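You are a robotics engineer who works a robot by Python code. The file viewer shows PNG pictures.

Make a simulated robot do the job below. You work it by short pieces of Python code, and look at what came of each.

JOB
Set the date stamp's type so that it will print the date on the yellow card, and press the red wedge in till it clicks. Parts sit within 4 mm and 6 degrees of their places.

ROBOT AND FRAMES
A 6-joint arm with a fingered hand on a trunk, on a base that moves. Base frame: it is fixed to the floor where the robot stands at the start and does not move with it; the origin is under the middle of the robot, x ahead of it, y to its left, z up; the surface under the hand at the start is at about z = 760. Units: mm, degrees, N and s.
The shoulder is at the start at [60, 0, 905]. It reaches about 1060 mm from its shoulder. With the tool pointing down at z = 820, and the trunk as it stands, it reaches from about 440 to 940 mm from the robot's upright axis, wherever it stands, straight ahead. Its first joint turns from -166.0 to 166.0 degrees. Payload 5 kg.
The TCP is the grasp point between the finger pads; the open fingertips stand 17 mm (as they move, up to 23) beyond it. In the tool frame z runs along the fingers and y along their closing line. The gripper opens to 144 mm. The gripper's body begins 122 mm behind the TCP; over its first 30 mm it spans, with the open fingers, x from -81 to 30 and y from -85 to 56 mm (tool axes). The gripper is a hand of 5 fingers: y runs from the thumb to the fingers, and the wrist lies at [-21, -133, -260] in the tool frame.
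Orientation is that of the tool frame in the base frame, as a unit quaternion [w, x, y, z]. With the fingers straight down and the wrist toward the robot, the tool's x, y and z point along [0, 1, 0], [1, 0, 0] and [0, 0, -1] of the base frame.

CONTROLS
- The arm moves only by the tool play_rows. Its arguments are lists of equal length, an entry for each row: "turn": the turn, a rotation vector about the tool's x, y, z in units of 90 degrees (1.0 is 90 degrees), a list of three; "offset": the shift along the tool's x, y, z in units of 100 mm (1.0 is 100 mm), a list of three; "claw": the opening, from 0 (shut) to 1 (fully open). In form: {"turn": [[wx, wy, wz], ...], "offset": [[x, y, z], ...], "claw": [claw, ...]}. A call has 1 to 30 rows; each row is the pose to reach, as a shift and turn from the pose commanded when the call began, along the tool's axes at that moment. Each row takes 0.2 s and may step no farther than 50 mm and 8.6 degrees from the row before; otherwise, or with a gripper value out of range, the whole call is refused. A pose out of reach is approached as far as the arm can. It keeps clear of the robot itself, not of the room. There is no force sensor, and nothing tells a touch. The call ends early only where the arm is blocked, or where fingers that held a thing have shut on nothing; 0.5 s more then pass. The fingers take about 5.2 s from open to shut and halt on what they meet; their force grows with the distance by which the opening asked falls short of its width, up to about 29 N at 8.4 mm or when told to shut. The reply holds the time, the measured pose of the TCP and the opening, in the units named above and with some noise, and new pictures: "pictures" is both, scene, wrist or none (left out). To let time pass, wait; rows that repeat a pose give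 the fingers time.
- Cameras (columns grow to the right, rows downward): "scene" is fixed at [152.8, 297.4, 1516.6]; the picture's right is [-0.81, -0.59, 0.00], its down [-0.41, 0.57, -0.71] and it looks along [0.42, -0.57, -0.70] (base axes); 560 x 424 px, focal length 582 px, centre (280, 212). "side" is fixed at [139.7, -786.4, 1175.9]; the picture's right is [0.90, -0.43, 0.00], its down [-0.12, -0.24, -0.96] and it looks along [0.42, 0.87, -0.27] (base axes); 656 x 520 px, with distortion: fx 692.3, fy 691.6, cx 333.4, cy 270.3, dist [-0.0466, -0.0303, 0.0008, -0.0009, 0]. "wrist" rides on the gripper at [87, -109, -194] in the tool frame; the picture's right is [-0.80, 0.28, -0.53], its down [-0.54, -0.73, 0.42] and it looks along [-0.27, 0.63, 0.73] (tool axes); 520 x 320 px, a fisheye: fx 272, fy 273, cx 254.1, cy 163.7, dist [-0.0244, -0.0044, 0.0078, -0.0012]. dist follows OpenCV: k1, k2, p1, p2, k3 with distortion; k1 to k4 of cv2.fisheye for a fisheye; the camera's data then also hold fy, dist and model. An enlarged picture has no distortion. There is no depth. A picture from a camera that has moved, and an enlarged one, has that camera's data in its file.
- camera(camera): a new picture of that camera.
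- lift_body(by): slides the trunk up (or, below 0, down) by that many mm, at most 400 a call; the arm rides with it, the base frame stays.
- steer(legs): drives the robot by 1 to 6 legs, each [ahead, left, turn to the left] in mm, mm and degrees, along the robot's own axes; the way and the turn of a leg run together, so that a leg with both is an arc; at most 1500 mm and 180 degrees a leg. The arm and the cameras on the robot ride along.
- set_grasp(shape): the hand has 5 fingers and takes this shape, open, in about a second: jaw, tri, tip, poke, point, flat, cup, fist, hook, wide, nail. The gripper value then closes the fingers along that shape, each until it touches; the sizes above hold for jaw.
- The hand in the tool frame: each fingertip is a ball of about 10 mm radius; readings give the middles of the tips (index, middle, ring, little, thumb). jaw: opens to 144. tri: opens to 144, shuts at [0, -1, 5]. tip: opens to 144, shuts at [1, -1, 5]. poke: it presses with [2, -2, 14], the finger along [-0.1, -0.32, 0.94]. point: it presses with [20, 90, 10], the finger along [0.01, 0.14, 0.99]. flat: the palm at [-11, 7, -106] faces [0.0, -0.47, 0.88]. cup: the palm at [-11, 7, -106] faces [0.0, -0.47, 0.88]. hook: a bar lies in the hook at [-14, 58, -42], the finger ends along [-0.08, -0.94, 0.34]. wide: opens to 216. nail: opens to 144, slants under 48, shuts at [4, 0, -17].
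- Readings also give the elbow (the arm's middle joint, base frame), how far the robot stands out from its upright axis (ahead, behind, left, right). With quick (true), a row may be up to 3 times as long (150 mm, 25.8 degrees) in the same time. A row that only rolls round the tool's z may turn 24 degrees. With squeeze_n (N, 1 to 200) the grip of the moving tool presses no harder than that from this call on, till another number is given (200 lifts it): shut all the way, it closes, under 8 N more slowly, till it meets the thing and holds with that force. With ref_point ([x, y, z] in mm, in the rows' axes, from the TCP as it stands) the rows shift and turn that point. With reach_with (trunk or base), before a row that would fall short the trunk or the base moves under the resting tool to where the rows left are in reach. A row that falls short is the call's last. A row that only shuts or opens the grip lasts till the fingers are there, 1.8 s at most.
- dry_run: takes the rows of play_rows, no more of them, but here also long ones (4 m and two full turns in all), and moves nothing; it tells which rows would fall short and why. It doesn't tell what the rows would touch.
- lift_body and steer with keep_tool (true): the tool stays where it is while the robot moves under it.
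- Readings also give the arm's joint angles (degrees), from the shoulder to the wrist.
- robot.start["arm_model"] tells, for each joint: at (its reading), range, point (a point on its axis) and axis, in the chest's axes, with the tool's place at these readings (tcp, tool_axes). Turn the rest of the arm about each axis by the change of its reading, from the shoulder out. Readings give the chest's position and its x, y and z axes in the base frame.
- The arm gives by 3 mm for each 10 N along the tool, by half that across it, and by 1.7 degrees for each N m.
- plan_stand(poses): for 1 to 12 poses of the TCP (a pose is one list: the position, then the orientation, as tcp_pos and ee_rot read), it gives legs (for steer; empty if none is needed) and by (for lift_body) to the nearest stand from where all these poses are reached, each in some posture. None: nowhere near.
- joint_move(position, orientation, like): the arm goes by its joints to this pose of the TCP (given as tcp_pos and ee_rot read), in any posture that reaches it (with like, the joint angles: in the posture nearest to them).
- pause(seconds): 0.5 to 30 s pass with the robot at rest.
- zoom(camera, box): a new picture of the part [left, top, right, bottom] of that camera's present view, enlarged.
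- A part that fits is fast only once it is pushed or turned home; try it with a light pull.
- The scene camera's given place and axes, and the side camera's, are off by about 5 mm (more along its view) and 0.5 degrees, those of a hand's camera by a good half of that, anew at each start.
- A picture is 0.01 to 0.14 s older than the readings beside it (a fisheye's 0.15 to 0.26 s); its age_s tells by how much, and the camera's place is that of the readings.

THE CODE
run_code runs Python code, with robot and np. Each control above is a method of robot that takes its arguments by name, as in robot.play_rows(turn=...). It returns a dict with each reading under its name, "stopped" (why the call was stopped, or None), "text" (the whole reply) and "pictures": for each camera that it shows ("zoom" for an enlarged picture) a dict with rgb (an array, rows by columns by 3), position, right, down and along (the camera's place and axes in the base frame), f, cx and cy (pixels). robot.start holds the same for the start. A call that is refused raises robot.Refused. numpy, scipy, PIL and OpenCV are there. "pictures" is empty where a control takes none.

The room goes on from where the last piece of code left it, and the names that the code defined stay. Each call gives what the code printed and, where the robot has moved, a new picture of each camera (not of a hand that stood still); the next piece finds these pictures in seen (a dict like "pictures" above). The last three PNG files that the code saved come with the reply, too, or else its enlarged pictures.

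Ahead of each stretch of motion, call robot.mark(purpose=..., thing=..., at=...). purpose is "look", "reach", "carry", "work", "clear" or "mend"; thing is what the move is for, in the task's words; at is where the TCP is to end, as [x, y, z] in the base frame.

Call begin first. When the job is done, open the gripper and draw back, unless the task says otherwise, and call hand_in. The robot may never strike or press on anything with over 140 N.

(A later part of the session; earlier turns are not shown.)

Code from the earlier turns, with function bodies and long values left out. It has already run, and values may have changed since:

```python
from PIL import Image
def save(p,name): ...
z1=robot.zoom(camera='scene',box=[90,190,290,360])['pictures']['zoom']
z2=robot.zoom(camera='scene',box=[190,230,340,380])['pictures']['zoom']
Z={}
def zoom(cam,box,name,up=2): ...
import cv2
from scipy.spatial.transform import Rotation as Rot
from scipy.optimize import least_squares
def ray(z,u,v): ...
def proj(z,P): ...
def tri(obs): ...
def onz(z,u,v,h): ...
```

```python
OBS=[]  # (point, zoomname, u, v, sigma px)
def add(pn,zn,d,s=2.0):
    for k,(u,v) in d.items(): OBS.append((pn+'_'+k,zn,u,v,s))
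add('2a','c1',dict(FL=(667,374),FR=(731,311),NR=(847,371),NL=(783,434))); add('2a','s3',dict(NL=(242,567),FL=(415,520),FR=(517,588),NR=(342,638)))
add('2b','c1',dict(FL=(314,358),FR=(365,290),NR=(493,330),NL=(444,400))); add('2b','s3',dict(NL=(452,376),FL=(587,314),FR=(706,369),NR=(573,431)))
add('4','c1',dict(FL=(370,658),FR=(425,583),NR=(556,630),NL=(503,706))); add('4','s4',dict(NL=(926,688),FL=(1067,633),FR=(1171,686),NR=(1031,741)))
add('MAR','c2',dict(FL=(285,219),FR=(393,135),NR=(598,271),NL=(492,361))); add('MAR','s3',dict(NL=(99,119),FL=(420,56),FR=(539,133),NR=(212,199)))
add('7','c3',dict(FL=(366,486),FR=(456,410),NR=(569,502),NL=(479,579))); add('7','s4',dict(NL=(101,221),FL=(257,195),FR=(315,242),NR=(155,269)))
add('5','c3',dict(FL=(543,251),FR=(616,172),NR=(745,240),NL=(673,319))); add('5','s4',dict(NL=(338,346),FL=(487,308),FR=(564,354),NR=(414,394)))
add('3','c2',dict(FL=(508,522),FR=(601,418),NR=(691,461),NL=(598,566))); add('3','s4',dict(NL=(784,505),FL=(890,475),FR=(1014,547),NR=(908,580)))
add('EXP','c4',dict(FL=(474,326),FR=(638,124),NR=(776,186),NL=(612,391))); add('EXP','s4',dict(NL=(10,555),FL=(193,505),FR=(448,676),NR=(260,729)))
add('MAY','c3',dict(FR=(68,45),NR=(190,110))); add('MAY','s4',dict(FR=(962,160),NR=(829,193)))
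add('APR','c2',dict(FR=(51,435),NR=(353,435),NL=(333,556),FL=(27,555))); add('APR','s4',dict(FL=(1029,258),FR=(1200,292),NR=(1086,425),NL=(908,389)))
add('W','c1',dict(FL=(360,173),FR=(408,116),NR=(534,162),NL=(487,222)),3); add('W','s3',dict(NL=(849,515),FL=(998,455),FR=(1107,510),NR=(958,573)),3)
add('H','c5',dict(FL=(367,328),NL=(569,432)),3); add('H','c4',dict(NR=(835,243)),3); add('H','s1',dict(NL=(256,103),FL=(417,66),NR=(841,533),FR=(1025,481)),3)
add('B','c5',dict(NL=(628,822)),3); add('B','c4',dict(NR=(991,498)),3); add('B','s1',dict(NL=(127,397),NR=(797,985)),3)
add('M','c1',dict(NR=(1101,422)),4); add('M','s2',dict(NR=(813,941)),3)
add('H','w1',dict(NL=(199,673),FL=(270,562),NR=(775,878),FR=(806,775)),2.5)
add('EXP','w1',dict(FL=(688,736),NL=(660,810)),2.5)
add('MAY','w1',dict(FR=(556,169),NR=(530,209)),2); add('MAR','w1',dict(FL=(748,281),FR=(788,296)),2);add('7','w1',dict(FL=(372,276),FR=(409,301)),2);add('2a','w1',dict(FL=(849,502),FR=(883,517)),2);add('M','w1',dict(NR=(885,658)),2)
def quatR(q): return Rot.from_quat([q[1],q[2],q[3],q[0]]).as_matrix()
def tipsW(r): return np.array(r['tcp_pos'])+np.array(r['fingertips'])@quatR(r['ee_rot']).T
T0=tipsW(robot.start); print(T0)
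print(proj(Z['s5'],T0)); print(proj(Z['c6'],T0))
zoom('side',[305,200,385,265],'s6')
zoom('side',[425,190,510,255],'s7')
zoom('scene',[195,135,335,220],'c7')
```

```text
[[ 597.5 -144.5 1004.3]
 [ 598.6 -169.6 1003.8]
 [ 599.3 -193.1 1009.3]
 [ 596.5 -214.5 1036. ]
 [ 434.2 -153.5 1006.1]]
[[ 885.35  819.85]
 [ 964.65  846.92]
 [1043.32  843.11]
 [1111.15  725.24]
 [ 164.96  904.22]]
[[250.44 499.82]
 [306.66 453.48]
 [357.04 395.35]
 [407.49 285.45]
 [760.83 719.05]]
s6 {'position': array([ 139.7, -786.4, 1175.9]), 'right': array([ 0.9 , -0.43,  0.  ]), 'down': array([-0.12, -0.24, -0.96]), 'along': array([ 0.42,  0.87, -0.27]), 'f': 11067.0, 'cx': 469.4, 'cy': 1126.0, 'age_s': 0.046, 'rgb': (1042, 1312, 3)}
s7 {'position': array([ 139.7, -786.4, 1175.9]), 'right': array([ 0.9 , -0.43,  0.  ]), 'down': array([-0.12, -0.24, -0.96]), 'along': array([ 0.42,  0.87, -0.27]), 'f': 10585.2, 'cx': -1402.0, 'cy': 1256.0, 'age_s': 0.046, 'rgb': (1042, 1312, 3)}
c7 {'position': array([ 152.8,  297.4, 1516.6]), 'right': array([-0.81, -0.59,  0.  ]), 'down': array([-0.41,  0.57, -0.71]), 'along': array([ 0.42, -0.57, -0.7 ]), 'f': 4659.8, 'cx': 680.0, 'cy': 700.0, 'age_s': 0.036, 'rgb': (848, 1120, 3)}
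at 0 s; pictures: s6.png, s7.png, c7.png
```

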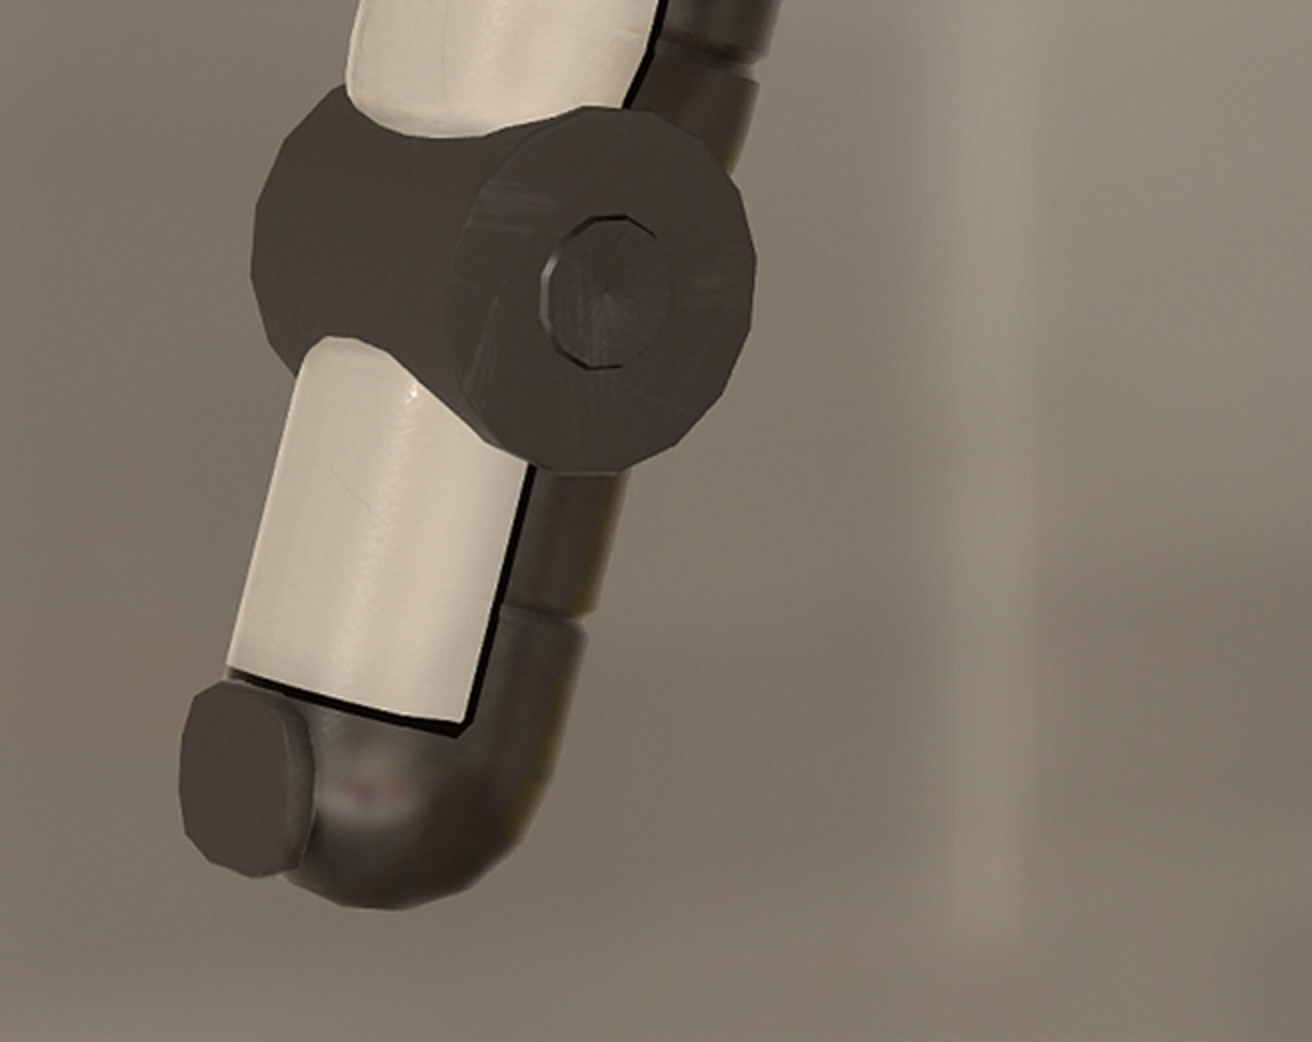

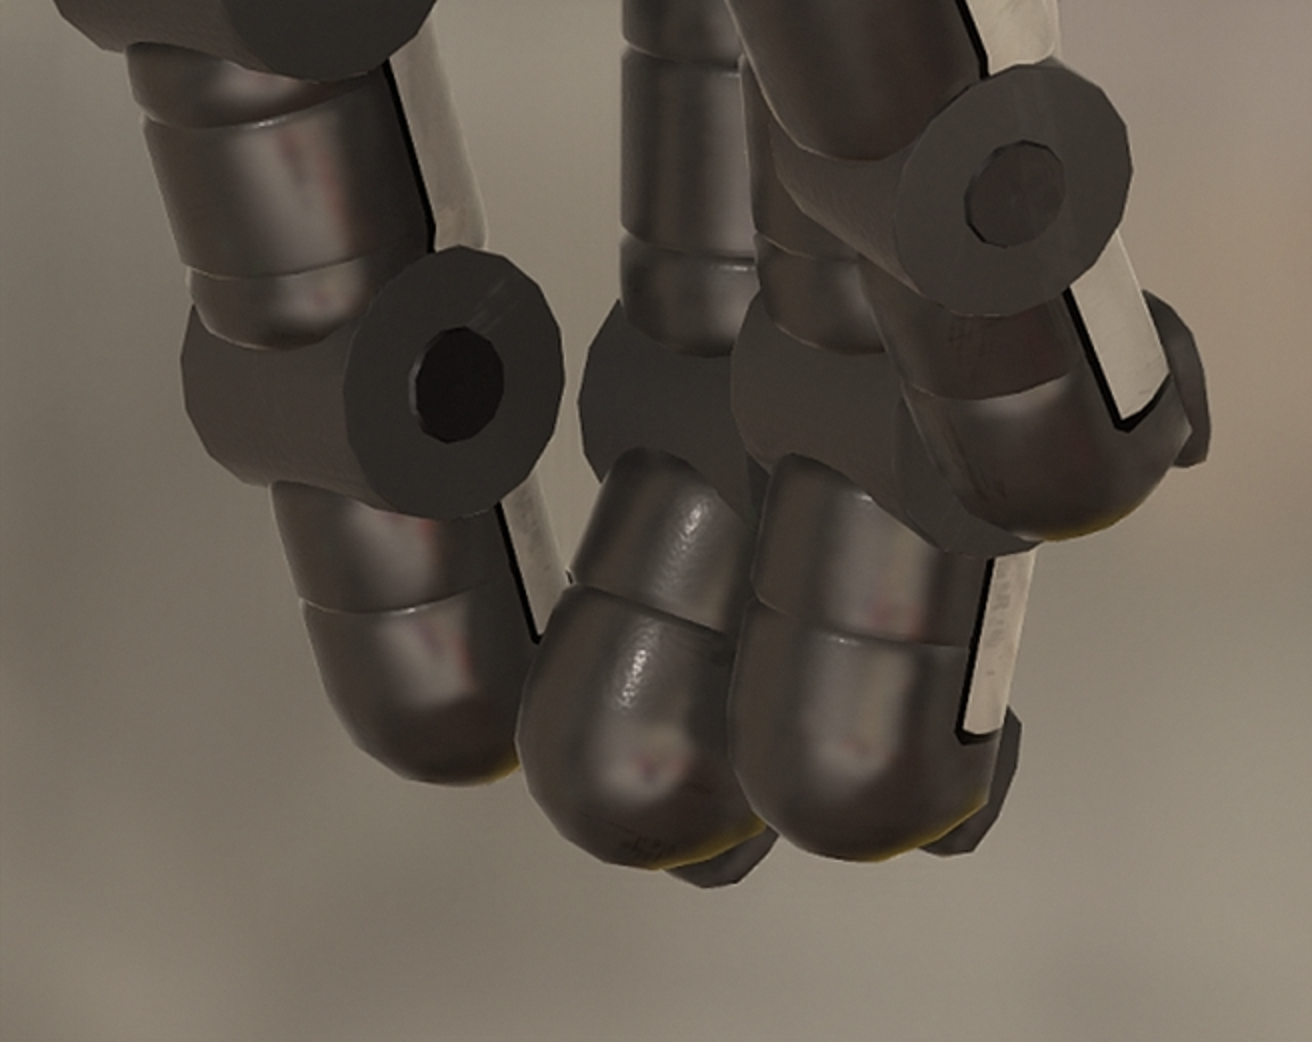

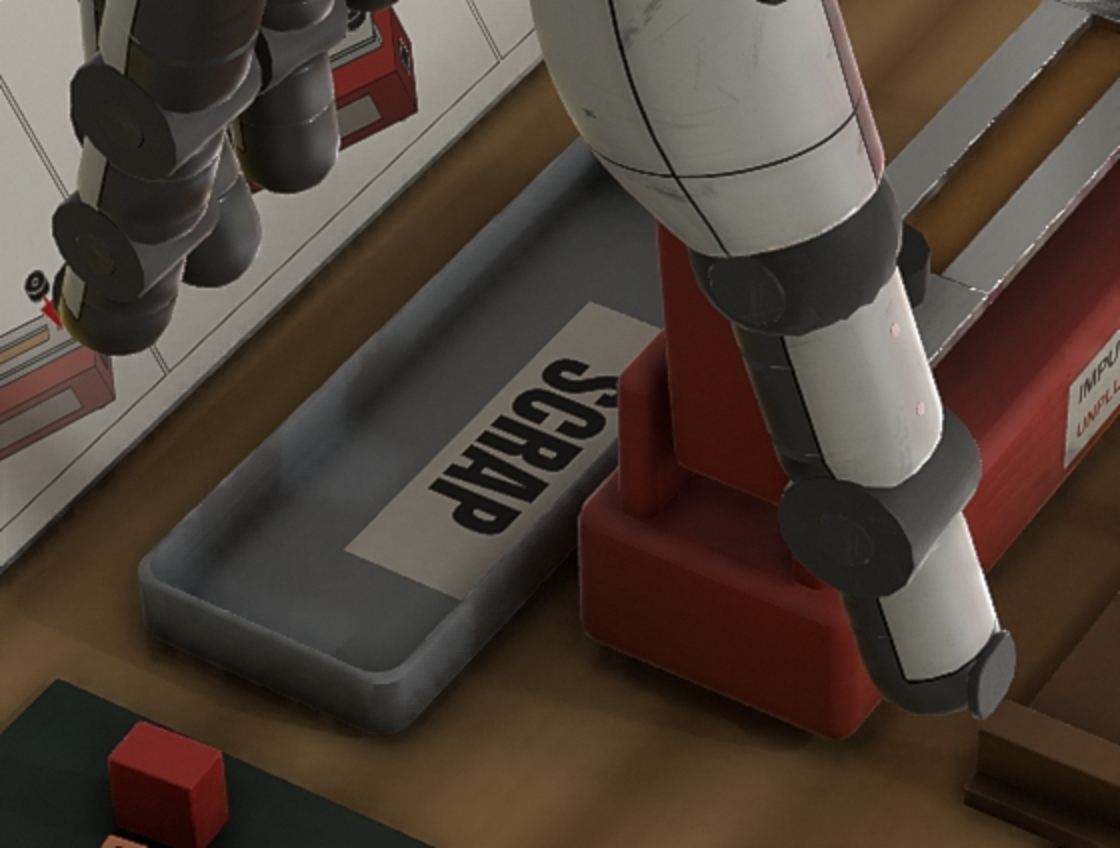

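```python
r=robot.camera(camera='scene'); print(r.keys()); print(r['text'])
HOBS=[] # (world xyz, zoom, u, v, sigma mm)
for i,zn,u,v in [(4,'s6',388,742),(0,'s7',455,650),(1,'s7',653,733),(2,'s7',864,725),(3,'s7',1055,410),(4,'c7',933,650),(0,'c7',120,297),(1,'c7',205,230),(2,'c7',287,140)]:
    HOBS.append((T0[i],zn,u,v,0.8))
def camof(z):
    p=z['position']
    if abs(p[1]-297.4)<1 and abs(p[2]-1516.6)<1: return 0
    if abs(p[1]+786.4)<1: return 1
    return 2
def corr(z,C):
    c=C[camof(z)]
    A=np.stack([z['right'],z['down'],z['along']],1)
    A2=A@Rot.from_rotvec(np.radians(c[3:6])).as_matrix()
    o={k:z[k] for k in ('f','cx','cy')}
    o['position']=z['position']+A@c[:3]; o['right'],o['down'],o['along']=A2.T; o['rgb']=z['rgb']
    return o
def BA(verbose=True):
    names=sorted({o[0] for o in OBS if len({camof(Z[p[1]]) for p in OBS if p[0]==o[0]})>=2})
    X0=np.array([tri([(Z[o[1]],o[2],o[3]) for o in OBS if o[0]==n])[0] for n in names])
    idx={n:i for i,n in enumerate(names)}
    mat=[i for n,i in idx.items() if n.split('_')[0] in ('2a','2b','4','MAR','7','5','3','MAY','APR')]
    hol=[i for n,i in idx.items() if n.split('_')[0]=='H']
    def res(x):
        C=x[:18].reshape(3,6);X=x[18:].reshape(-1,3)
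        zc={}
        R=[]
        for pn,zn,u,v,s in OBS:
            if pn not in idx: continue
            if zn not in zc: zc[zn]=corr(Z[zn],C)
            R+=list((proj(zc[zn],X[idx[pn]])[0]-[u,v])/s)
        for P,zn,u,v,s in HOBS:
            if zn not in zc: zc[zn]=corr(Z[zn],C)
            z=zc[zn]; k=((P-z['position'])@z['along'])/z['f']
            R+=list((proj(z,P)[0]-[u,v])*k/s)
        R+=list((X[mat,2]-X[mat,2].mean())/0.15)
        R+=list((X[hol,2]-X[hol,2].mean())/0.3)
        R+=list((C/np.array([[3,3,6,.35,.35,.35],[3,3,6,.35,.35,.35],[2,2,3,.3,.3,.3]])).ravel())
        return np.array(R)
    s=least_squares(res,np.r_[np.zeros(18),X0.ravel()],loss='soft_l1',f_scale=1.5)
    C=s.x[:18].reshape(3,6);X=s.x[18:].reshape(-1,3)
    print('rms',np.sqrt(np.mean(s.fun**2))); print(C)
    n=2*sum(o[0] in idx for o in OBS)
    print('hand res',s.fun[n:n+2*len(HOBS)])
    cov=np.linalg.inv(s.jac.T@s.jac); sd=np.sqrt(np.diag(cov))[18:].reshape(-1,3); print('sd',sd[idx['EXP_FL']],sd[idx['2b_FL']])
    return C,{n:X[i] for n,i in idx.items()}
C,PT=BA()
def rect(PT,n):
    FL,FR,NR,NL=[PT[n+'_'+k] for k in ('FL','FR','NR','NL')]
    c=(FL+FR+NR+NL)/4; a=(FL+FR-NR-NL)/2; b=(FL+NL-FR-NR)/2
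    return c,np.linalg.norm(a),np.linalg.norm(b),np.degrees(np.arctan2(a[1],a[0])),np.degrees(np.arctan2(-b[0],b[1]))
for n in ('2a','2b','4','MAR','7','5','3','APR','EXP','W','H'): 
    c,*o=rect(PT,n);print(n,c,np.array(o))
for n in PT:
    if n[0] in 'HBM' and n[1]=='_': print(n,PT[n])
```

```text
dict_keys(['stopped', 'text', 'taken', 'pictures'])
taken
rms 0.500453927881769
[[ 0.19  1.88 -5.81  0.3  -0.15  0.11]
 [-0.66 -2.78  2.41 -0.21 -0.2  -0.02]
 [-0.22  0.84  1.64 -0.18 -0.16  0.15]]
hand res [-0.17 -0.2  -0.79  0.65  0.58 -0.23  0.6  -0.32 -0.12 -0.27 -0.35  0.02 -0.31  1.47  0.62  0.01  0.18 -0.56]
sd [0.56 0.56 0.72] [0.83 0.65 0.9 ]
2a [ 611.51 -214.03  787.89] [20.77 14.94  1.56  1.08]
2b [ 655.73 -188.76  787.87] [20.9  14.84 12.91 12.23]
4 [ 611.96 -150.59  787.87] [20.79 14.93 11.1  10.71]
MAR [ 666.83 -132.45  787.88] [40.71 20.75 -2.99 -2.22]
7 [591.18 -11.29 787.88] [20.79 14.96 -4.29 -3.89]
5 [599.57 -52.38 787.91] [20.97 14.78  4.93  4.34]
3 [ 619.39 -112.29  787.88] [14.88 20.97  5.79  5.2 ]
APR [663.37 -79.51 787.88] [40.94 20.74 35.84 36.06]
EXP [ 490.26 -189.03  839.07] [20.62 40.74  4.53  4.63]
W [ 677.09 -222.48  783.67] [21.83 13.37  9.01  8.57]
H [ 485.19 -128.04  824.93] [ 32.07 176.34   4.47   4.61]
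B_NL [443.15 -26.6  766.58]
B_NR [ 460.4  -234.71  766.47]
H_FL [494.15 -38.68 824.88]
H_FR [ 508.2  -214.89  824.94]
H_NL [462.04 -41.62 824.94]
H_NR [ 476.37 -216.96  824.96]
M_NR [ 581.51 -255.34  760.35]
at 0 s; pictures: none, as the robot has not moved
```

```python
def zc(n): return corr(Z[n],C)
def ortho(n,center,yaw,h,w_mm,h_mm,s=10):
    z=zc(n); a=np.radians(yaw); ex=np.array([np.cos(a),np.sin(a),0]); ey=np.array([-np.sin(a),np.cos(a),0])
    uu,vv=np.meshgrid(np.arange(int(w_mm*s)),np.arange(int(h_mm*s)))
    P=np.array([center[0],center[1],h])-ey*((uu.ravel()[:,None]+.5)/s-w_mm/2)-ex*((vv.ravel()[:,None]+.5)/s-h_mm/2)
    m=proj(z,P).astype('float32')-.5
    return cv2.remap(np.asarray(z['rgb']).astype('uint8'),m[:,0].reshape(uu.shape),m[:,1].reshape(uu.shape),cv2.INTER_CUBIC)
HY=4.57; HE=rect(PT,'EXP')[0]
hx=np.array([np.cos(np.radians(HY)),np.sin(np.radians(HY)),0]); hy=np.array([-hx[1],hx[0],0])
def toH(P): d=np.array(P)-[HE[0],HE[1],0]; return np.stack([d@hx,d@hy,d[...,2]],-1)
def fromH(a,b,z): return np.array([HE[0],HE[1],z])+a*hx+b*hy
for k in ('H_FL','H_FR','H_NL','H_NR'): print(k,toH(PT[k]))
for nm,zn,u,v in [('inFL','c5',423,315),('inNL','c5',559,389),('far in','c5',667,2),('near in','c5',858,2),('far in','c4',103,846),('near in','c4',332,846),('far out','c4',57,846),('near out','c4',372,846),('inFL','s1',411,84),('inNL','s1',297,109),('inNR','s4',255,880),('inFR','s4',457,815)]:
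    print(nm,zn,toH(onz(zc(zn),u,v,824.95)))
for h in (812,813,814,815): print(h,toH(onz(zc('s1'),411,143,h)),toH(onz(zc('c4'),471,455,h)),toH(onz(zc('c5'),455,327,h)))
print('2a bottom NL',tri([(zc('c1'),793,557),(zc('s3'),222,810)]),'NR',tri([(zc('c1'),858,489),(zc('s3'),327,885)]))
print('W bottom NL',tri([(zc('c1'),497,319),(zc('s3'),835,716)]),'NR',tri([(zc('c1'),542,263),(zc('s3'),945,771)]))
zoom('side',[440,200,656,520],'s8')
zoom('scene',[0,0,400,300],'c8')
zoom('side',[305,355,365,400],'s9')
```

```text
H_FL [ 15.86 149.56 824.88]
H_FR [ 15.82 -27.21 824.94]
H_NL [-16.38 149.19 824.94]
H_NR [-16.07 -26.73 824.96]
inFL c5 [ 10.69 143.97 824.95]
inNL c5 [-11.47 144.19 824.95]
far in c5 [ 11.54  83.05 824.95]
near in c5 [-11.34  69.08 824.95]
far in c4 [ 11.63 103.77 824.95]
near in c4 [-12.02  89.32 824.95]
far out c4 [ 16.38 106.67 824.95]
near out c4 [-16.15  86.8  824.95]
inFL s1 [ 10.44 142.47 824.95]
inNL s1 [-11.71 143.01 824.95]
inNR s4 [-11.29 -21.71 824.95]
inFR s4 [ 11.63 -20.77 824.95]
812 [ 12.55 146.18 812.  ] [ 11.48  19.46 812.  ] [ 11.65 136.36 812.  ]
813 [ 11.43 144.24 813.  ] [ 11.04  20.16 813.  ] [ 11.21 136.89 813.  ]
814 [ 10.32 142.29 814.  ] [ 10.6   20.86 814.  ] [ 10.77 137.43 814.  ]
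815 [  9.2  140.35 815.  ] [ 10.15  21.57 815.  ] [ 10.32 137.97 815.  ]
2a bottom NL (array([ 600.59, -206.78,  762.2 ]), [0.0, 0.0]) NR (array([ 601.01, -222.44,  762.43]), [0.1, 0.1])
W bottom NL (array([ 665.62, -217.91,  762.15]), [0.1, 0.1]) NR (array([ 667.88, -230.82,  762.15]), [0.0, 0.0])
s8 {'position': array([ 139.7, -786.4, 1175.9]), 'right': array([ 0.9 , -0.43,  0.  ]), 'down': array([-0.12, -0.24, -0.96]), 'along': array([ 0.42,  0.87, -0.27]), 'f': 2208.0, 'cx': 188.4, 'cy': 227.8, 'age_s': 0.046, 'rgb': (1042, 1312, 3)}
c8 {'position': array([ 152.8,  297.4, 1516.6]), 'right': array([-0.81, -0.59,  0.  ]), 'down': array([-0.41,  0.57, -0.71]), 'along': array([ 0.42, -0.57, -0.7 ]), 'f': 1631.0, 'cx': 784.0, 'cy': 593.6, 'age_s': 0.036, 'rgb': (848, 1120, 3)}
s9 {'position': array([ 139.7, -786.4, 1175.9]), 'right': array([ 0.9 , -0.43,  0.  ]), 'down': array([-0.12, -0.24, -0.96]), 'along': array([ 0.42,  0.87, -0.27]), 'f': 15117.6, 'cx': 620.0, 'cy': -1825.2, 'age_s': 0.046, 'rgb': (1042, 1312, 3)}
at 0 s; pictures: s8.png, c8.png, s9.png
```

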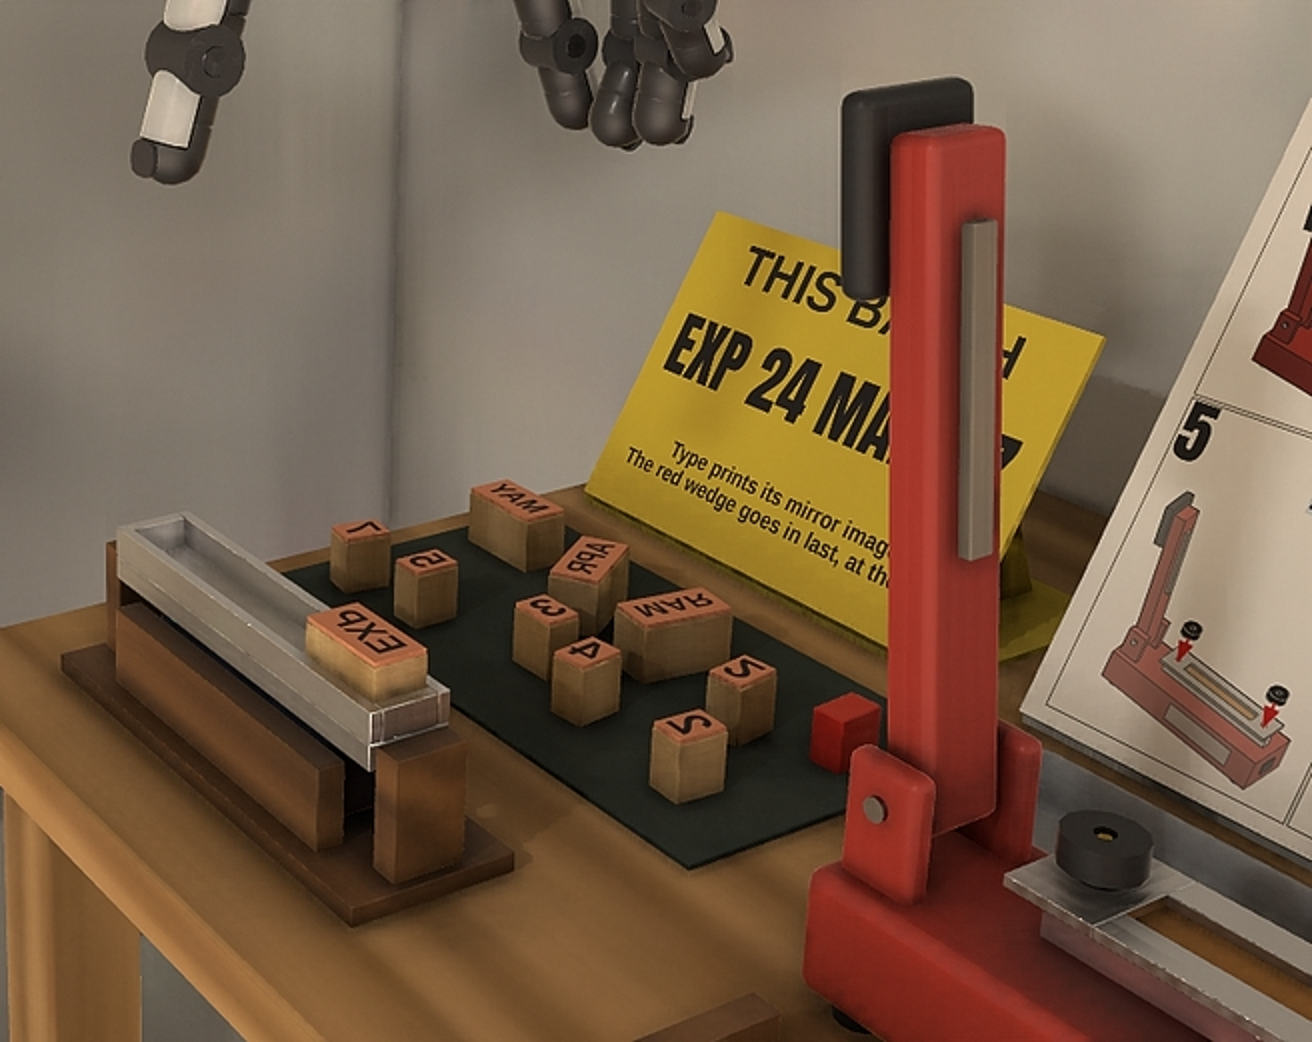

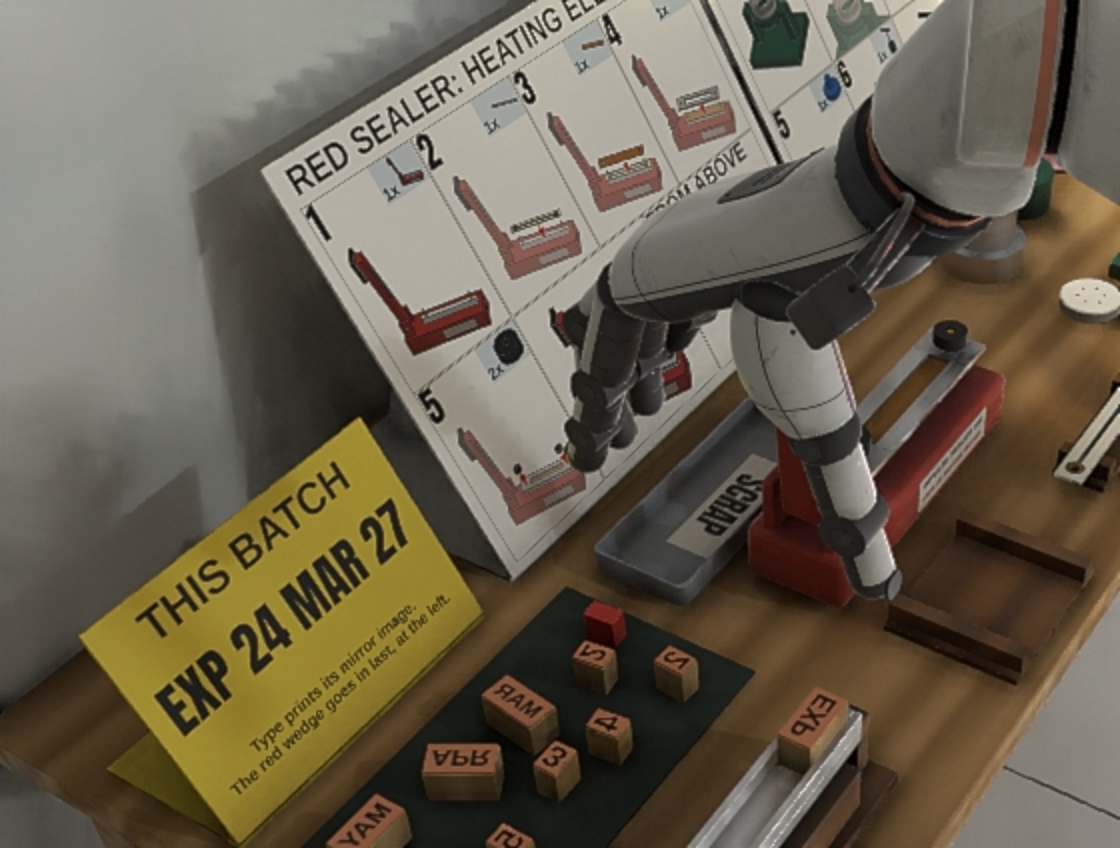

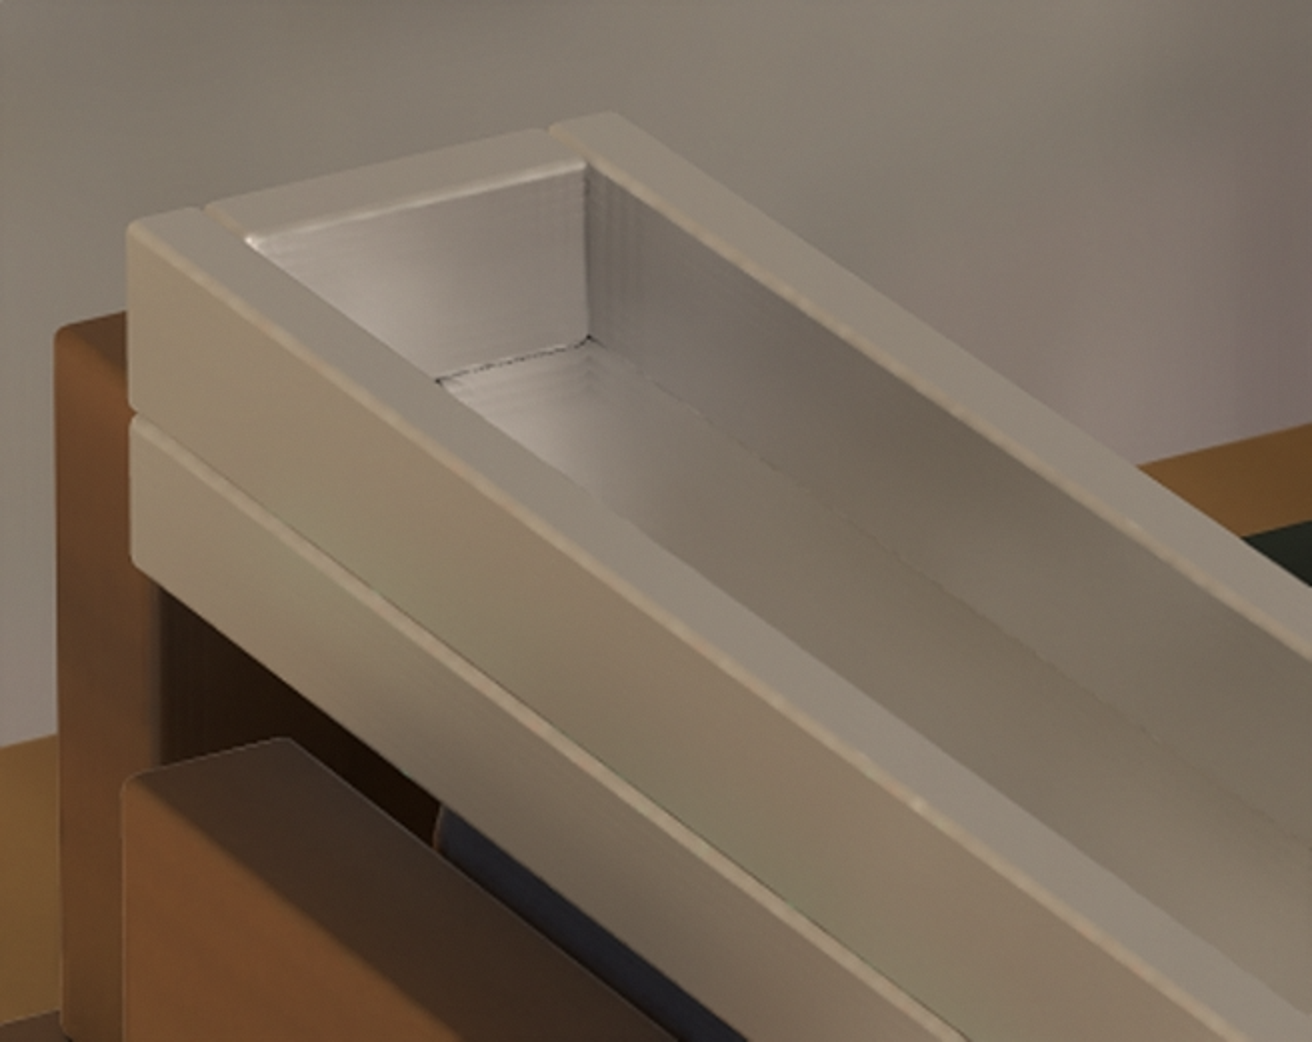

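```python
for nm,u,v,h in [('inFL',586,160,824.95),('inNL',248,238,824.95),('flFL',590,338,813.1),('near in',1285,1040,824.95),('far in',1310,655,824.95)]: print(nm,toH(onz(zc('s9'),u,v,h)))
print('card TL',tri([(zc('s8'),718,211),(zc('c8'),80,635)]),'TR',tri([(zc('s8'),1105,336),(zc('c8'),359,418)]))
print('card BL',tri([(zc('s8'),586,490),(zc('c8'),237,841)]))
print('poster BL',tri([(zc('s8'),1020,712),(zc('c8'),511,577)]))
print('sealer base NL top',tri([(zc('s8'),812,872),(zc('c7'),838,612)]))
P,_=tri([(zc('s8'),812,872),(zc('c7'),838,612)])
print('sealer base FL top',onz(zc('c7'),583,510,P[2]))
def ony(z,u,v,y): o,d=ray(z,u,v);return o+d*(y-o[1])/d[1]
def onx(z,u,v,x): o,d=ray(z,u,v);return o+d*(x-o[0])/d[0]
for x in (P[0]+12,P[0]+20): print('arm top',onx(zc('s8'),892,135,x),onx(zc('s8'),843,95,x-4),onx(zc('s8'),890,740,x))
AM=robot.start['arm_model']
Q0=np.array(AM['at']);PJ=np.array(AM['point']);AX=np.array(AM['axis']);RG=np.array(AM['range'])
def fk(q,pts=False):
    R=np.eye(3);t=np.zeros(3);J=[]
    for i in range(7):
        J.append(R@PJ[i]+t)
        if i==2: continue
        Ri=Rot.from_rotvec(AX[i]/np.linalg.norm(AX[i])*np.radians(q[i]-Q0[i])).as_matrix()
        t=t+R@(PJ[i]-Ri@PJ[i]);R=R@Ri
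    p=R@np.array(AM['tcp'])+t; Rt=R@np.array(AM['tool_axes']).T
    return (p,Rt,np.array(J)) if pts else (p,Rt)
RD=np.array([[0,1,0],[1,0,0],[0,0,-1.]]).T
def Ryaw(y): return Rot.from_euler('z',y,degrees=True).as_matrix()@RD
FREE=[0,1,3,4,5,6]
def ik(p,R,q0,chest=np.array([-0.2,0.4,903.7])):
    def f(x):
        q=np.zeros(7);q[FREE]=x;pp,RR=fk(q)
        return np.r_[pp+chest-p,300*Rot.from_matrix(RR@R.T).as_rotvec()]
    s=least_squares(f,np.clip(np.array(q0)[FREE],RG[FREE,0]+.01,RG[FREE,1]-.01),bounds=(RG[FREE,0],RG[FREE,1]))
    q=np.zeros(7);q[FREE]=s.x
    return q,np.linalg.norm(s.fun)
for p in ([656,-189,790],[486,-100,840]):
  for sgn in (1,-1):
    q=Q0.copy();print(p,sgn)
    for y in range(0,201,20):
        q,e=ik(np.array(p),Ryaw(sgn*y),q);print(sgn*y,q.round(0),round(e,1))
```

```text
inFL [ 10.78 143.65 824.95]
inNL [-11.68 143.68 824.95]
flFL [ 11.63 144.69 813.1 ]
near in [-14.4   28.1  824.95]
far in [ 11.29  65.99 824.95]
card TL (array([812.99,  34.08, 894.22]), [0.6, 0.6]) TR (array([ 831.39, -184.49,  894.02]), [0.2, 0.2])
card BL (array([739.76,  28.53, 764.5 ]), [0.5, 0.5])
poster BL (array([ 763.12, -225.48,  763.58]), [0.7, 0.7])
sealer base NL top (array([ 568.2 , -328.91,  805.05]), [1.1, 1.1])
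sealer base FL top [ 636.05 -323.49  805.05]
arm top [ 580.2  -321.26 1032.41] [ 576.2  -304.68 1041.03] [ 580.2  -342.41  852.96]
arm top [ 588.2  -312.85 1029.77] [ 584.2  -295.89 1038.52] [ 588.2  -334.39  847.05]
[656, -189, 790] 1
0 [ 24.  17.   0. 105.  24.  32. -57.] 0.0
20 [ 28.  22.   0.  98.  29.  49. -88.] 0.0
40 [  30.   28.    0.   88.   24.   67. -110.] 0.0
60 [  30.   36.    0.   77.   14.   86. -129.] 0.0
80 [  29.   44.    0.   63.    1.  106. -148.] 0.0
100 [  26.   52.    0.   48.  -15.  127. -171.] 0.0
120 [  21.   46.    0.   58.  -19.  117. -172.] 72.2
140 [  14.   41.    0.   68.  -24.  107. -172.] 139.7
160 [   7.   35.    0.   81.  -32.   94. -172.] 196.0
180 [   1.   30.    0.   95.  -44.   80. -172.] 236.5
200 [  -2.   26.    0.  110.  -59.   66. -172.] 258.3
[656, -189, 790] -1
0 [ 24.  17.   0. 105.  24.  32. -57.] 0.0
-20 [ 19.  14.   0. 108.  -7.  24.  -5.] 0.0
-40 [ 14.  15.   0. 108. -43.  32.  44.] 0.0
-60 [  9.  18.   0. 103. -57.  49.  66.] 0.0
-80 [  6.  24.   0.  95. -62.  68.  78.] 0.0
-100 [  5.  30.   0.  85. -64.  87.  84.] 0.0
-120 [  6.  38.   0.  72. -67. 106.  88.] 0.0
-140 [  7.  47.   0.  58. -71. 126.  89.] 0.0
-160 [ 10.  55.   0.  43. -81. 150.  86.] 0.0
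-180 [ 13.  58.   0.  38. -83. 164.  91.] 11.8
-200 [ 16.  59.   0.  37. -72. 164. 110.] 20.2
[486, -100, 840] 1
0 [ 23. -17.   0. 134.  18.  35. -51.] 0.0
20 [ 28. -11.   0. 129.  28.  50. -87.] 0.0
40 [  31.   -4.    0.  122.   25.   66. -112.] 0.0
60 [  31.    3.    0.  114.   17.   82. -131.] 0.0
80 [  29.   10.    0.  106.    6.   96. -149.] 0.0
100 [  26.   16.    0.   99.   -6.  109. -167.] 0.0
120 [  18.   17.    0.   97.  -15.  111. -172.] 46.9
140 [   9.   15.    0.  100.  -22.  106. -172.] 106.6
160 [  -0.   12.    0.  107.  -30.   99. -172.] 159.5
180 [  -9.    9.    0.  116.  -39.   90. -172.] 202.3
200 [ -15.    7.    0.  127.  -50.   80. -172.] 232.7
[486, -100, 840] -1
0 [ 23. -17.   0. 134.  18.  35. -51.] 0.0
-20 [ 14. -19.   0. 136. -16.  31.   4.] 0.0
-40 [  6. -18.   0. 135. -46.  42.  47.] 0.0
-60 [ -1. -13.   0. 131. -59.  59.  69.] 0.0
-80 [ -4.  -6.   0. 124. -63.  76.  82.] 0.0
-100 [ -5.   2.   0. 116. -64.  91.  91.] 0.0
-120 [ -3.   8.   0. 108. -63. 105.  98.] 0.0
-140 [ -0.  14.   0. 100. -62. 117. 105.] 0.0
-160 [  4.  19.   0.  94. -59. 126. 113.] 0.0
-180 [  8.  22.   0.  90. -54. 132. 124.] 0.0
-200 [ 13.  23.   0.  88. -45. 133. 138.] 0.0
at 0 s; pictures: none, as the robot has not moved
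```

```python
robot.mark(purpose='reach',thing='type 2',at=[611,-214,788])
r=robot.set_grasp(shape='tip'); print(r['text'])
```

```text
t: 0.9
tcp_pos: [516.2, -153.6, 1010.1]
ee_rot: [0.0, 0.708, 0.707, 0.0]
gripper_width: 140.0
shape: tip
fingertips: [[0.5, 76.2, 6.1], [-12.4, -4.6, -59.8], [-37.4, -9.9, -75.7], [-52.4, -12.5, -78.6], [0.1, -82.2, 3.7]]
joint angles: [28.4, -13.7, 0.0, 107.4, 3.2, 63.9, -52.9]
elbow: [21.9, 21.8, 1258.2]
trunk travel left (down, up): [-314.0, 276.0]
robot x, y, heading: [4.4, 1.1, 0.1]
stands out: [606.0, 319.0, 319.0, 319.0]
chest position: [-0.3, 0.4, 903.7]
chest axes: [[1.0, 0.0, -0.0003], [0.0, 1.0, -0.0001], [0.0003, 0.0001, 1.0]]
at 1 s; pictures: scene, wrist, side
```

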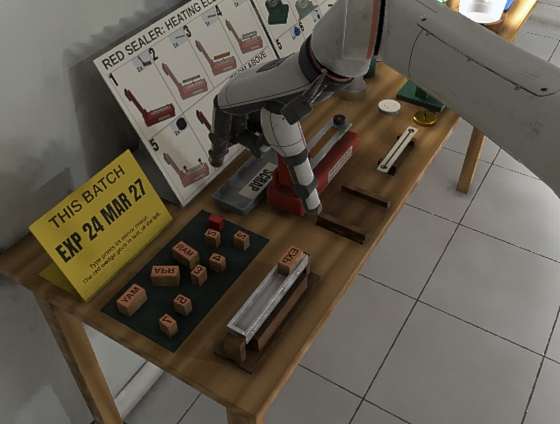

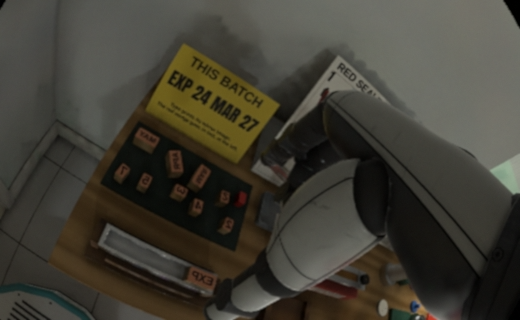

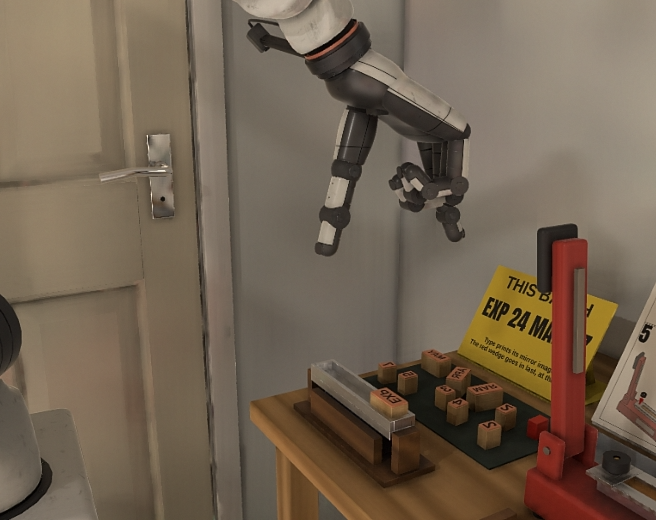

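```python
from scipy.spatial.transform import Slerp
from scipy.interpolate import PchipInterpolator
def Rh(yaw,lean=0,pitch=0):
    return (Rot.from_euler('z',yaw,degrees=True)*Rot.from_euler('y',pitch,degrees=True)*Rot.from_euler('x',-lean,degrees=True)).as_matrix()@RD
S=dict(p=np.array([516.3,-153.6,1009.95]),ang=np.array([0.,0,0]),claw=1.0,q=Q0.copy(),last=r)
LOG=[]
def plan(wps,vmax=35,wmax=7.0,nmin=2):
    # wps: list of (pos, ang, claw); smooth path through them
    W=[np.r_[S['p'],S['ang'],S['claw']]]+[np.r_[np.array(p,float),np.r_[a,0,0][:3],c] for p,a,c in wps]
    W=np.array(W)
    d=np.maximum(np.linalg.norm(np.diff(W[:,:3],axis=0),axis=1)/vmax,np.linalg.norm(np.diff(W[:,3:6],axis=0),axis=1)/wmax)
    t=np.r_[0,np.cumsum(np.maximum(d,1e-3)**0.7)]
    f=PchipInterpolator(t,W,axis=0)
    tt=np.linspace(0,t[-1],600);F=f(tt)
    ds=np.maximum(np.linalg.norm(np.diff(F[:,:3],axis=0),axis=1)/vmax,np.linalg.norm(np.diff(F[:,3:6],axis=0),axis=1)/wmax)+1e-9
    s=np.r_[0,np.cumsum(ds)]
    n=max(nmin,int(np.ceil(s[-1]+2)))
    k=np.arange(n)+.5; v=np.minimum(1,np.minimum(k,n-k)/2.0); u=np.cumsum(v)/v.sum()
    return f(np.interp(u*s[-1],s,tt))
def rows(F):
    R0=Rh(*S['ang'])
    return dict(turn=[(Rot.from_matrix(R0.T@Rh(*f[3:6])).as_rotvec()/(np.pi/2)).tolist() for f in F],
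      offset=[(R0.T@(f[:3]-S['p'])/100).tolist() for f in F],claw=[float(np.clip(f[6],0,1)) for f in F])
def check(F):
    q=np.array(S['last']['joint angles'])
    for f in F:
        q,e=ik(f[:3],Rh(*f[3:6]),q,np.array(S['last']['chest position']));print(f.round(2),q.round(0),round(e,1))
def play(F,**kw):
    F=np.atleast_2d(F)
    for i in range(0,len(F),30):
        G=F[i:i+30]
        r=robot.play_rows(**rows(G),**kw)
        S.update(p=G[-1,:3].copy(),ang=G[-1,3:6].copy(),claw=G[-1,6],last=r)
        LOG.append((G[-1].copy(),{k:v for k,v in r.items() if k!='pictures'}))
        if r['stopped']: print('STOPPED',r['text']);break
    rep(r);return r
def rep(r):
    T=tipsW(r)
    print('t',r['t'],'cmd',S['p'],S['ang'],'err',np.array(r['tcp_pos'])-S['p'],'rot err',np.degrees(Rot.from_matrix(quatR(r['ee_rot'])@Rh(*S['ang']).T).as_rotvec()),'w',r['gripper_width'])
    print(' tips tool',r['fingertips'][0],r['fingertips'][4],'world',T[0],T[4],'q',r['joint angles'],'chest',r['chest position'])
F=plan([([600,-205,870],[1.3,12],0.30),([611.5,-213,822],[1.3,12],0.24)],nmin=20)
F[:,6]=np.maximum(0.24,1-0.042*np.arange(1,len(F)+1))
check(F); print(robot.dry_run(**rows(F))['text'])
```

```text
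[ 518.07 -154.67 1007.67    0.03    0.29    0.      0.96] [ 28. -13.   0. 107.   3.  63. -53.] 0.0
[ 523.37 -157.86 1000.78    0.13    1.17    0.      0.92] [ 28. -12.   0. 107.   3.  62. -52.] 0.0
[ 530.37 -162.07  991.54    0.25    2.34    0.      0.87] [ 27. -12.   0. 108.   3.  59. -52.] 0.0
[ 537.28 -166.23  982.21    0.38    3.48    0.      0.83] [ 27. -11.   0. 108.   3.  57. -51.] 0.0
[ 544.08 -170.34  972.78    0.5     4.61    0.      0.79] [ 26. -10.   0. 109.   2.  55. -50.] 0.0
[ 550.77 -174.38  963.23    0.62    5.7     0.      0.75] [ 26.  -8.   0. 109.   2.  52. -50.] 0.0
[ 557.32 -178.35  953.56    0.73    6.76    0.      0.71] [ 25.  -7.   0. 109.   2.  50. -49.] 0.0
[ 563.7  -182.23  943.75    0.84    7.77    0.      0.66] [ 25.  -6.   0. 110.   2.  48. -48.] 0.0
[ 569.89 -186.01  933.77    0.94    8.72    0.      0.62] [ 24.  -5.   0. 110.   2.  45. -48.] 0.0
[ 575.85 -189.67  923.61    1.04    9.6     0.      0.58] [ 24.  -4.   0. 110.   2.  43. -47.] 0.0
[ 581.54 -193.19  913.25    1.12   10.38    0.      0.54] [ 24.  -3.   0. 110.   1.  41. -46.] 0.0
[ 586.9  -196.53  902.66    1.2    11.04    0.      0.5 ] [ 23.  -2.   0. 111.   2.  39. -46.] 0.0
[ 591.86 -199.68  891.81    1.25   11.55    0.      0.45] [ 23.  -0.   0. 111.   2.  37. -46.] 0.0
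[ 596.34 -202.57  880.69    1.29   11.89    0.      0.41] [ 23.   1.   0. 111.   2.  35. -45.] 0.0
[ 600.23 -205.15  869.28    1.3    12.      0.      0.37] [ 23.   2.   0. 112.   3.  33. -46.] 0.0
[ 603.74 -207.53  857.69    1.3    12.      0.      0.33] [ 23.   3.   0. 112.   5.  32. -46.] 0.0
[ 606.99 -209.72  846.      1.3    12.      0.      0.29] [ 23.   4.   0. 112.   6.  30. -47.] 0.0
[ 609.7  -211.61  834.12    1.3    12.      0.      0.24] [ 24.   6.   0. 112.   7.  28. -47.] 0.0
[ 611.16 -212.71  825.05    1.3    12.      0.      0.24] [ 24.   7.   0. 113.   8.  27. -48.] 0.0
[ 611.5  -213.    822.      1.3    12.      0.      0.24] [ 24.   7.   0. 113.   9.  26. -48.] 0.0
every row is in reach
fingertips at the last pose, as now bent (base frame): [[687.0, -211.0, 816.0], [606.0, -213.0, 884.0], [601.0, -234.0, 905.0], [599.0, -248.0, 911.0], [528.0, -215.0, 820.0]]
at 1 s; pictures: scene, wrist, side
```

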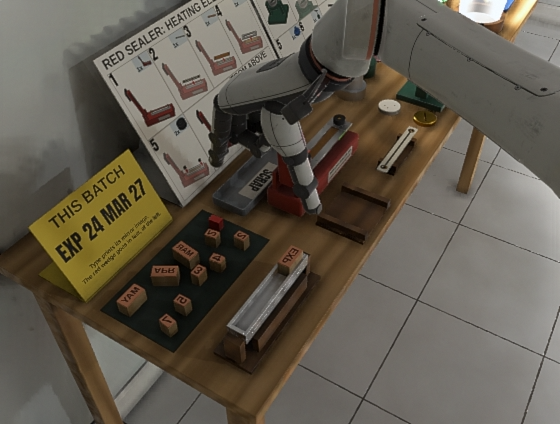

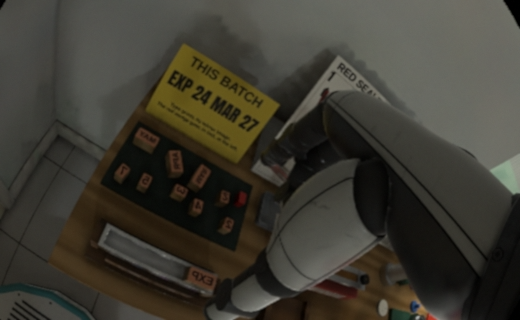

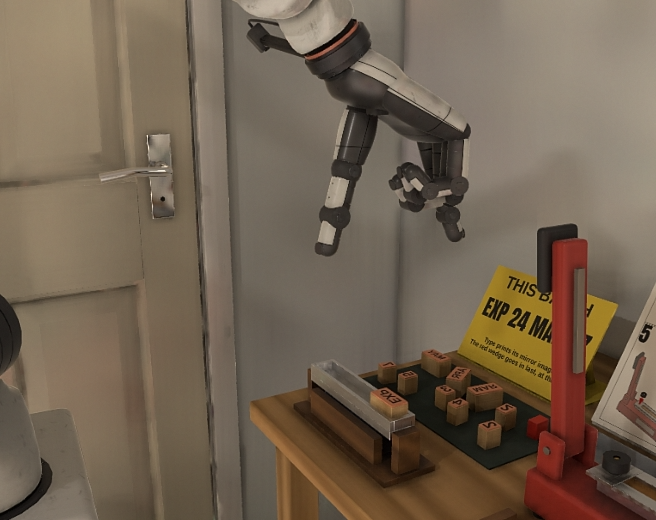

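```python
r=play(F)
def boxaround(cam,P,half_mm):
    base=dict(robot.start['pictures'][cam]); z=corr(base,C)
    uv=proj(z,P)[0]; k=z['f']/((np.array(P)-z['position'])@z['along'])
    h=max(half_mm*k,36 if cam=='scene' else 44)
    w=h*(560/424 if cam=='scene' else 656/520)
    return [int(uv[0]-w),int(uv[1]-h),int(uv[0]+w),int(uv[1]+h)]
def zoom(cam,box,name,up=2):
    z=robot.zoom(camera=cam,box=box)['pictures']['zoom']
    im=Image.fromarray(np.asarray(z['rgb']).astype('uint8'))
    if up!=1: im=im.resize((im.width*up,im.height*up),Image.BICUBIC)
    z=dict(z); z['rgb']=np.array(im); z['f']=z['f']*up; z['cx']=z['cx']*up; z['cy']=z['cy']*up
    im.save(name+'.png'); Z[name]=z
    return z
def drawtips(name,r):
    z=zc(name);im=z['rgb'].copy();T=tipsW(r)
    for i,rad in ((0,9.5),(4,10.5)):
        uv=proj(z,T[i])[0];k=z['f']/((T[i]-z['position'])@z['along'])
        cv2.circle(im,(int(uv[0]),int(uv[1])),int(rad*k),(0,255,0),1,cv2.LINE_AA);cv2.circle(im,(int(uv[0]),int(uv[1])),2,(0,255,0),-1)
        print(name,i,uv,k)
    Image.fromarray(im).save(name+'.png')
P=[611,-214,800]
zoom('side',boxaround('side',P,45),'s10');drawtips('s10',r)
zoom('scene',boxaround('scene',P,45),'c10');drawtips('c10',r)
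zoom('wrist',[190,160,330,280],'w10');drawtips('w10',r)
```

```text
t 6.0 cmd [ 611.5 -213.   822. ] [ 1.3 12.   0. ] err [-1.3  0.8  1.8] rot err [-0.09 -0.1   0.09] w 35.1
 tips tool [1.3, 27.4, 5.8] [0.1, -27.9, 4.6] world [ 637.6  -211.48  817.9 ] [ 582.34 -213.74  819.23] q [23.6, 6.4, 0.0, 113.4, 8.7, 26.2, -47.8] chest [0.1, 0.2, 903.6]
s10 0 [859.43 284.52] 10.054484815525454
s10 4 [417.92 392.62] 10.380870966295541
c10 0 [406.59 270.71] 6.910415280961633
c10 4 [717.11 417.07] 7.074370197927437
w10 0 [480.81 326.06] 7.341317442405012
w10 4 [361.5 708.3] 8.535632573909178
at 6 s; pictures: scene, wrist, side, s10.png, c10.png, w10.png
```

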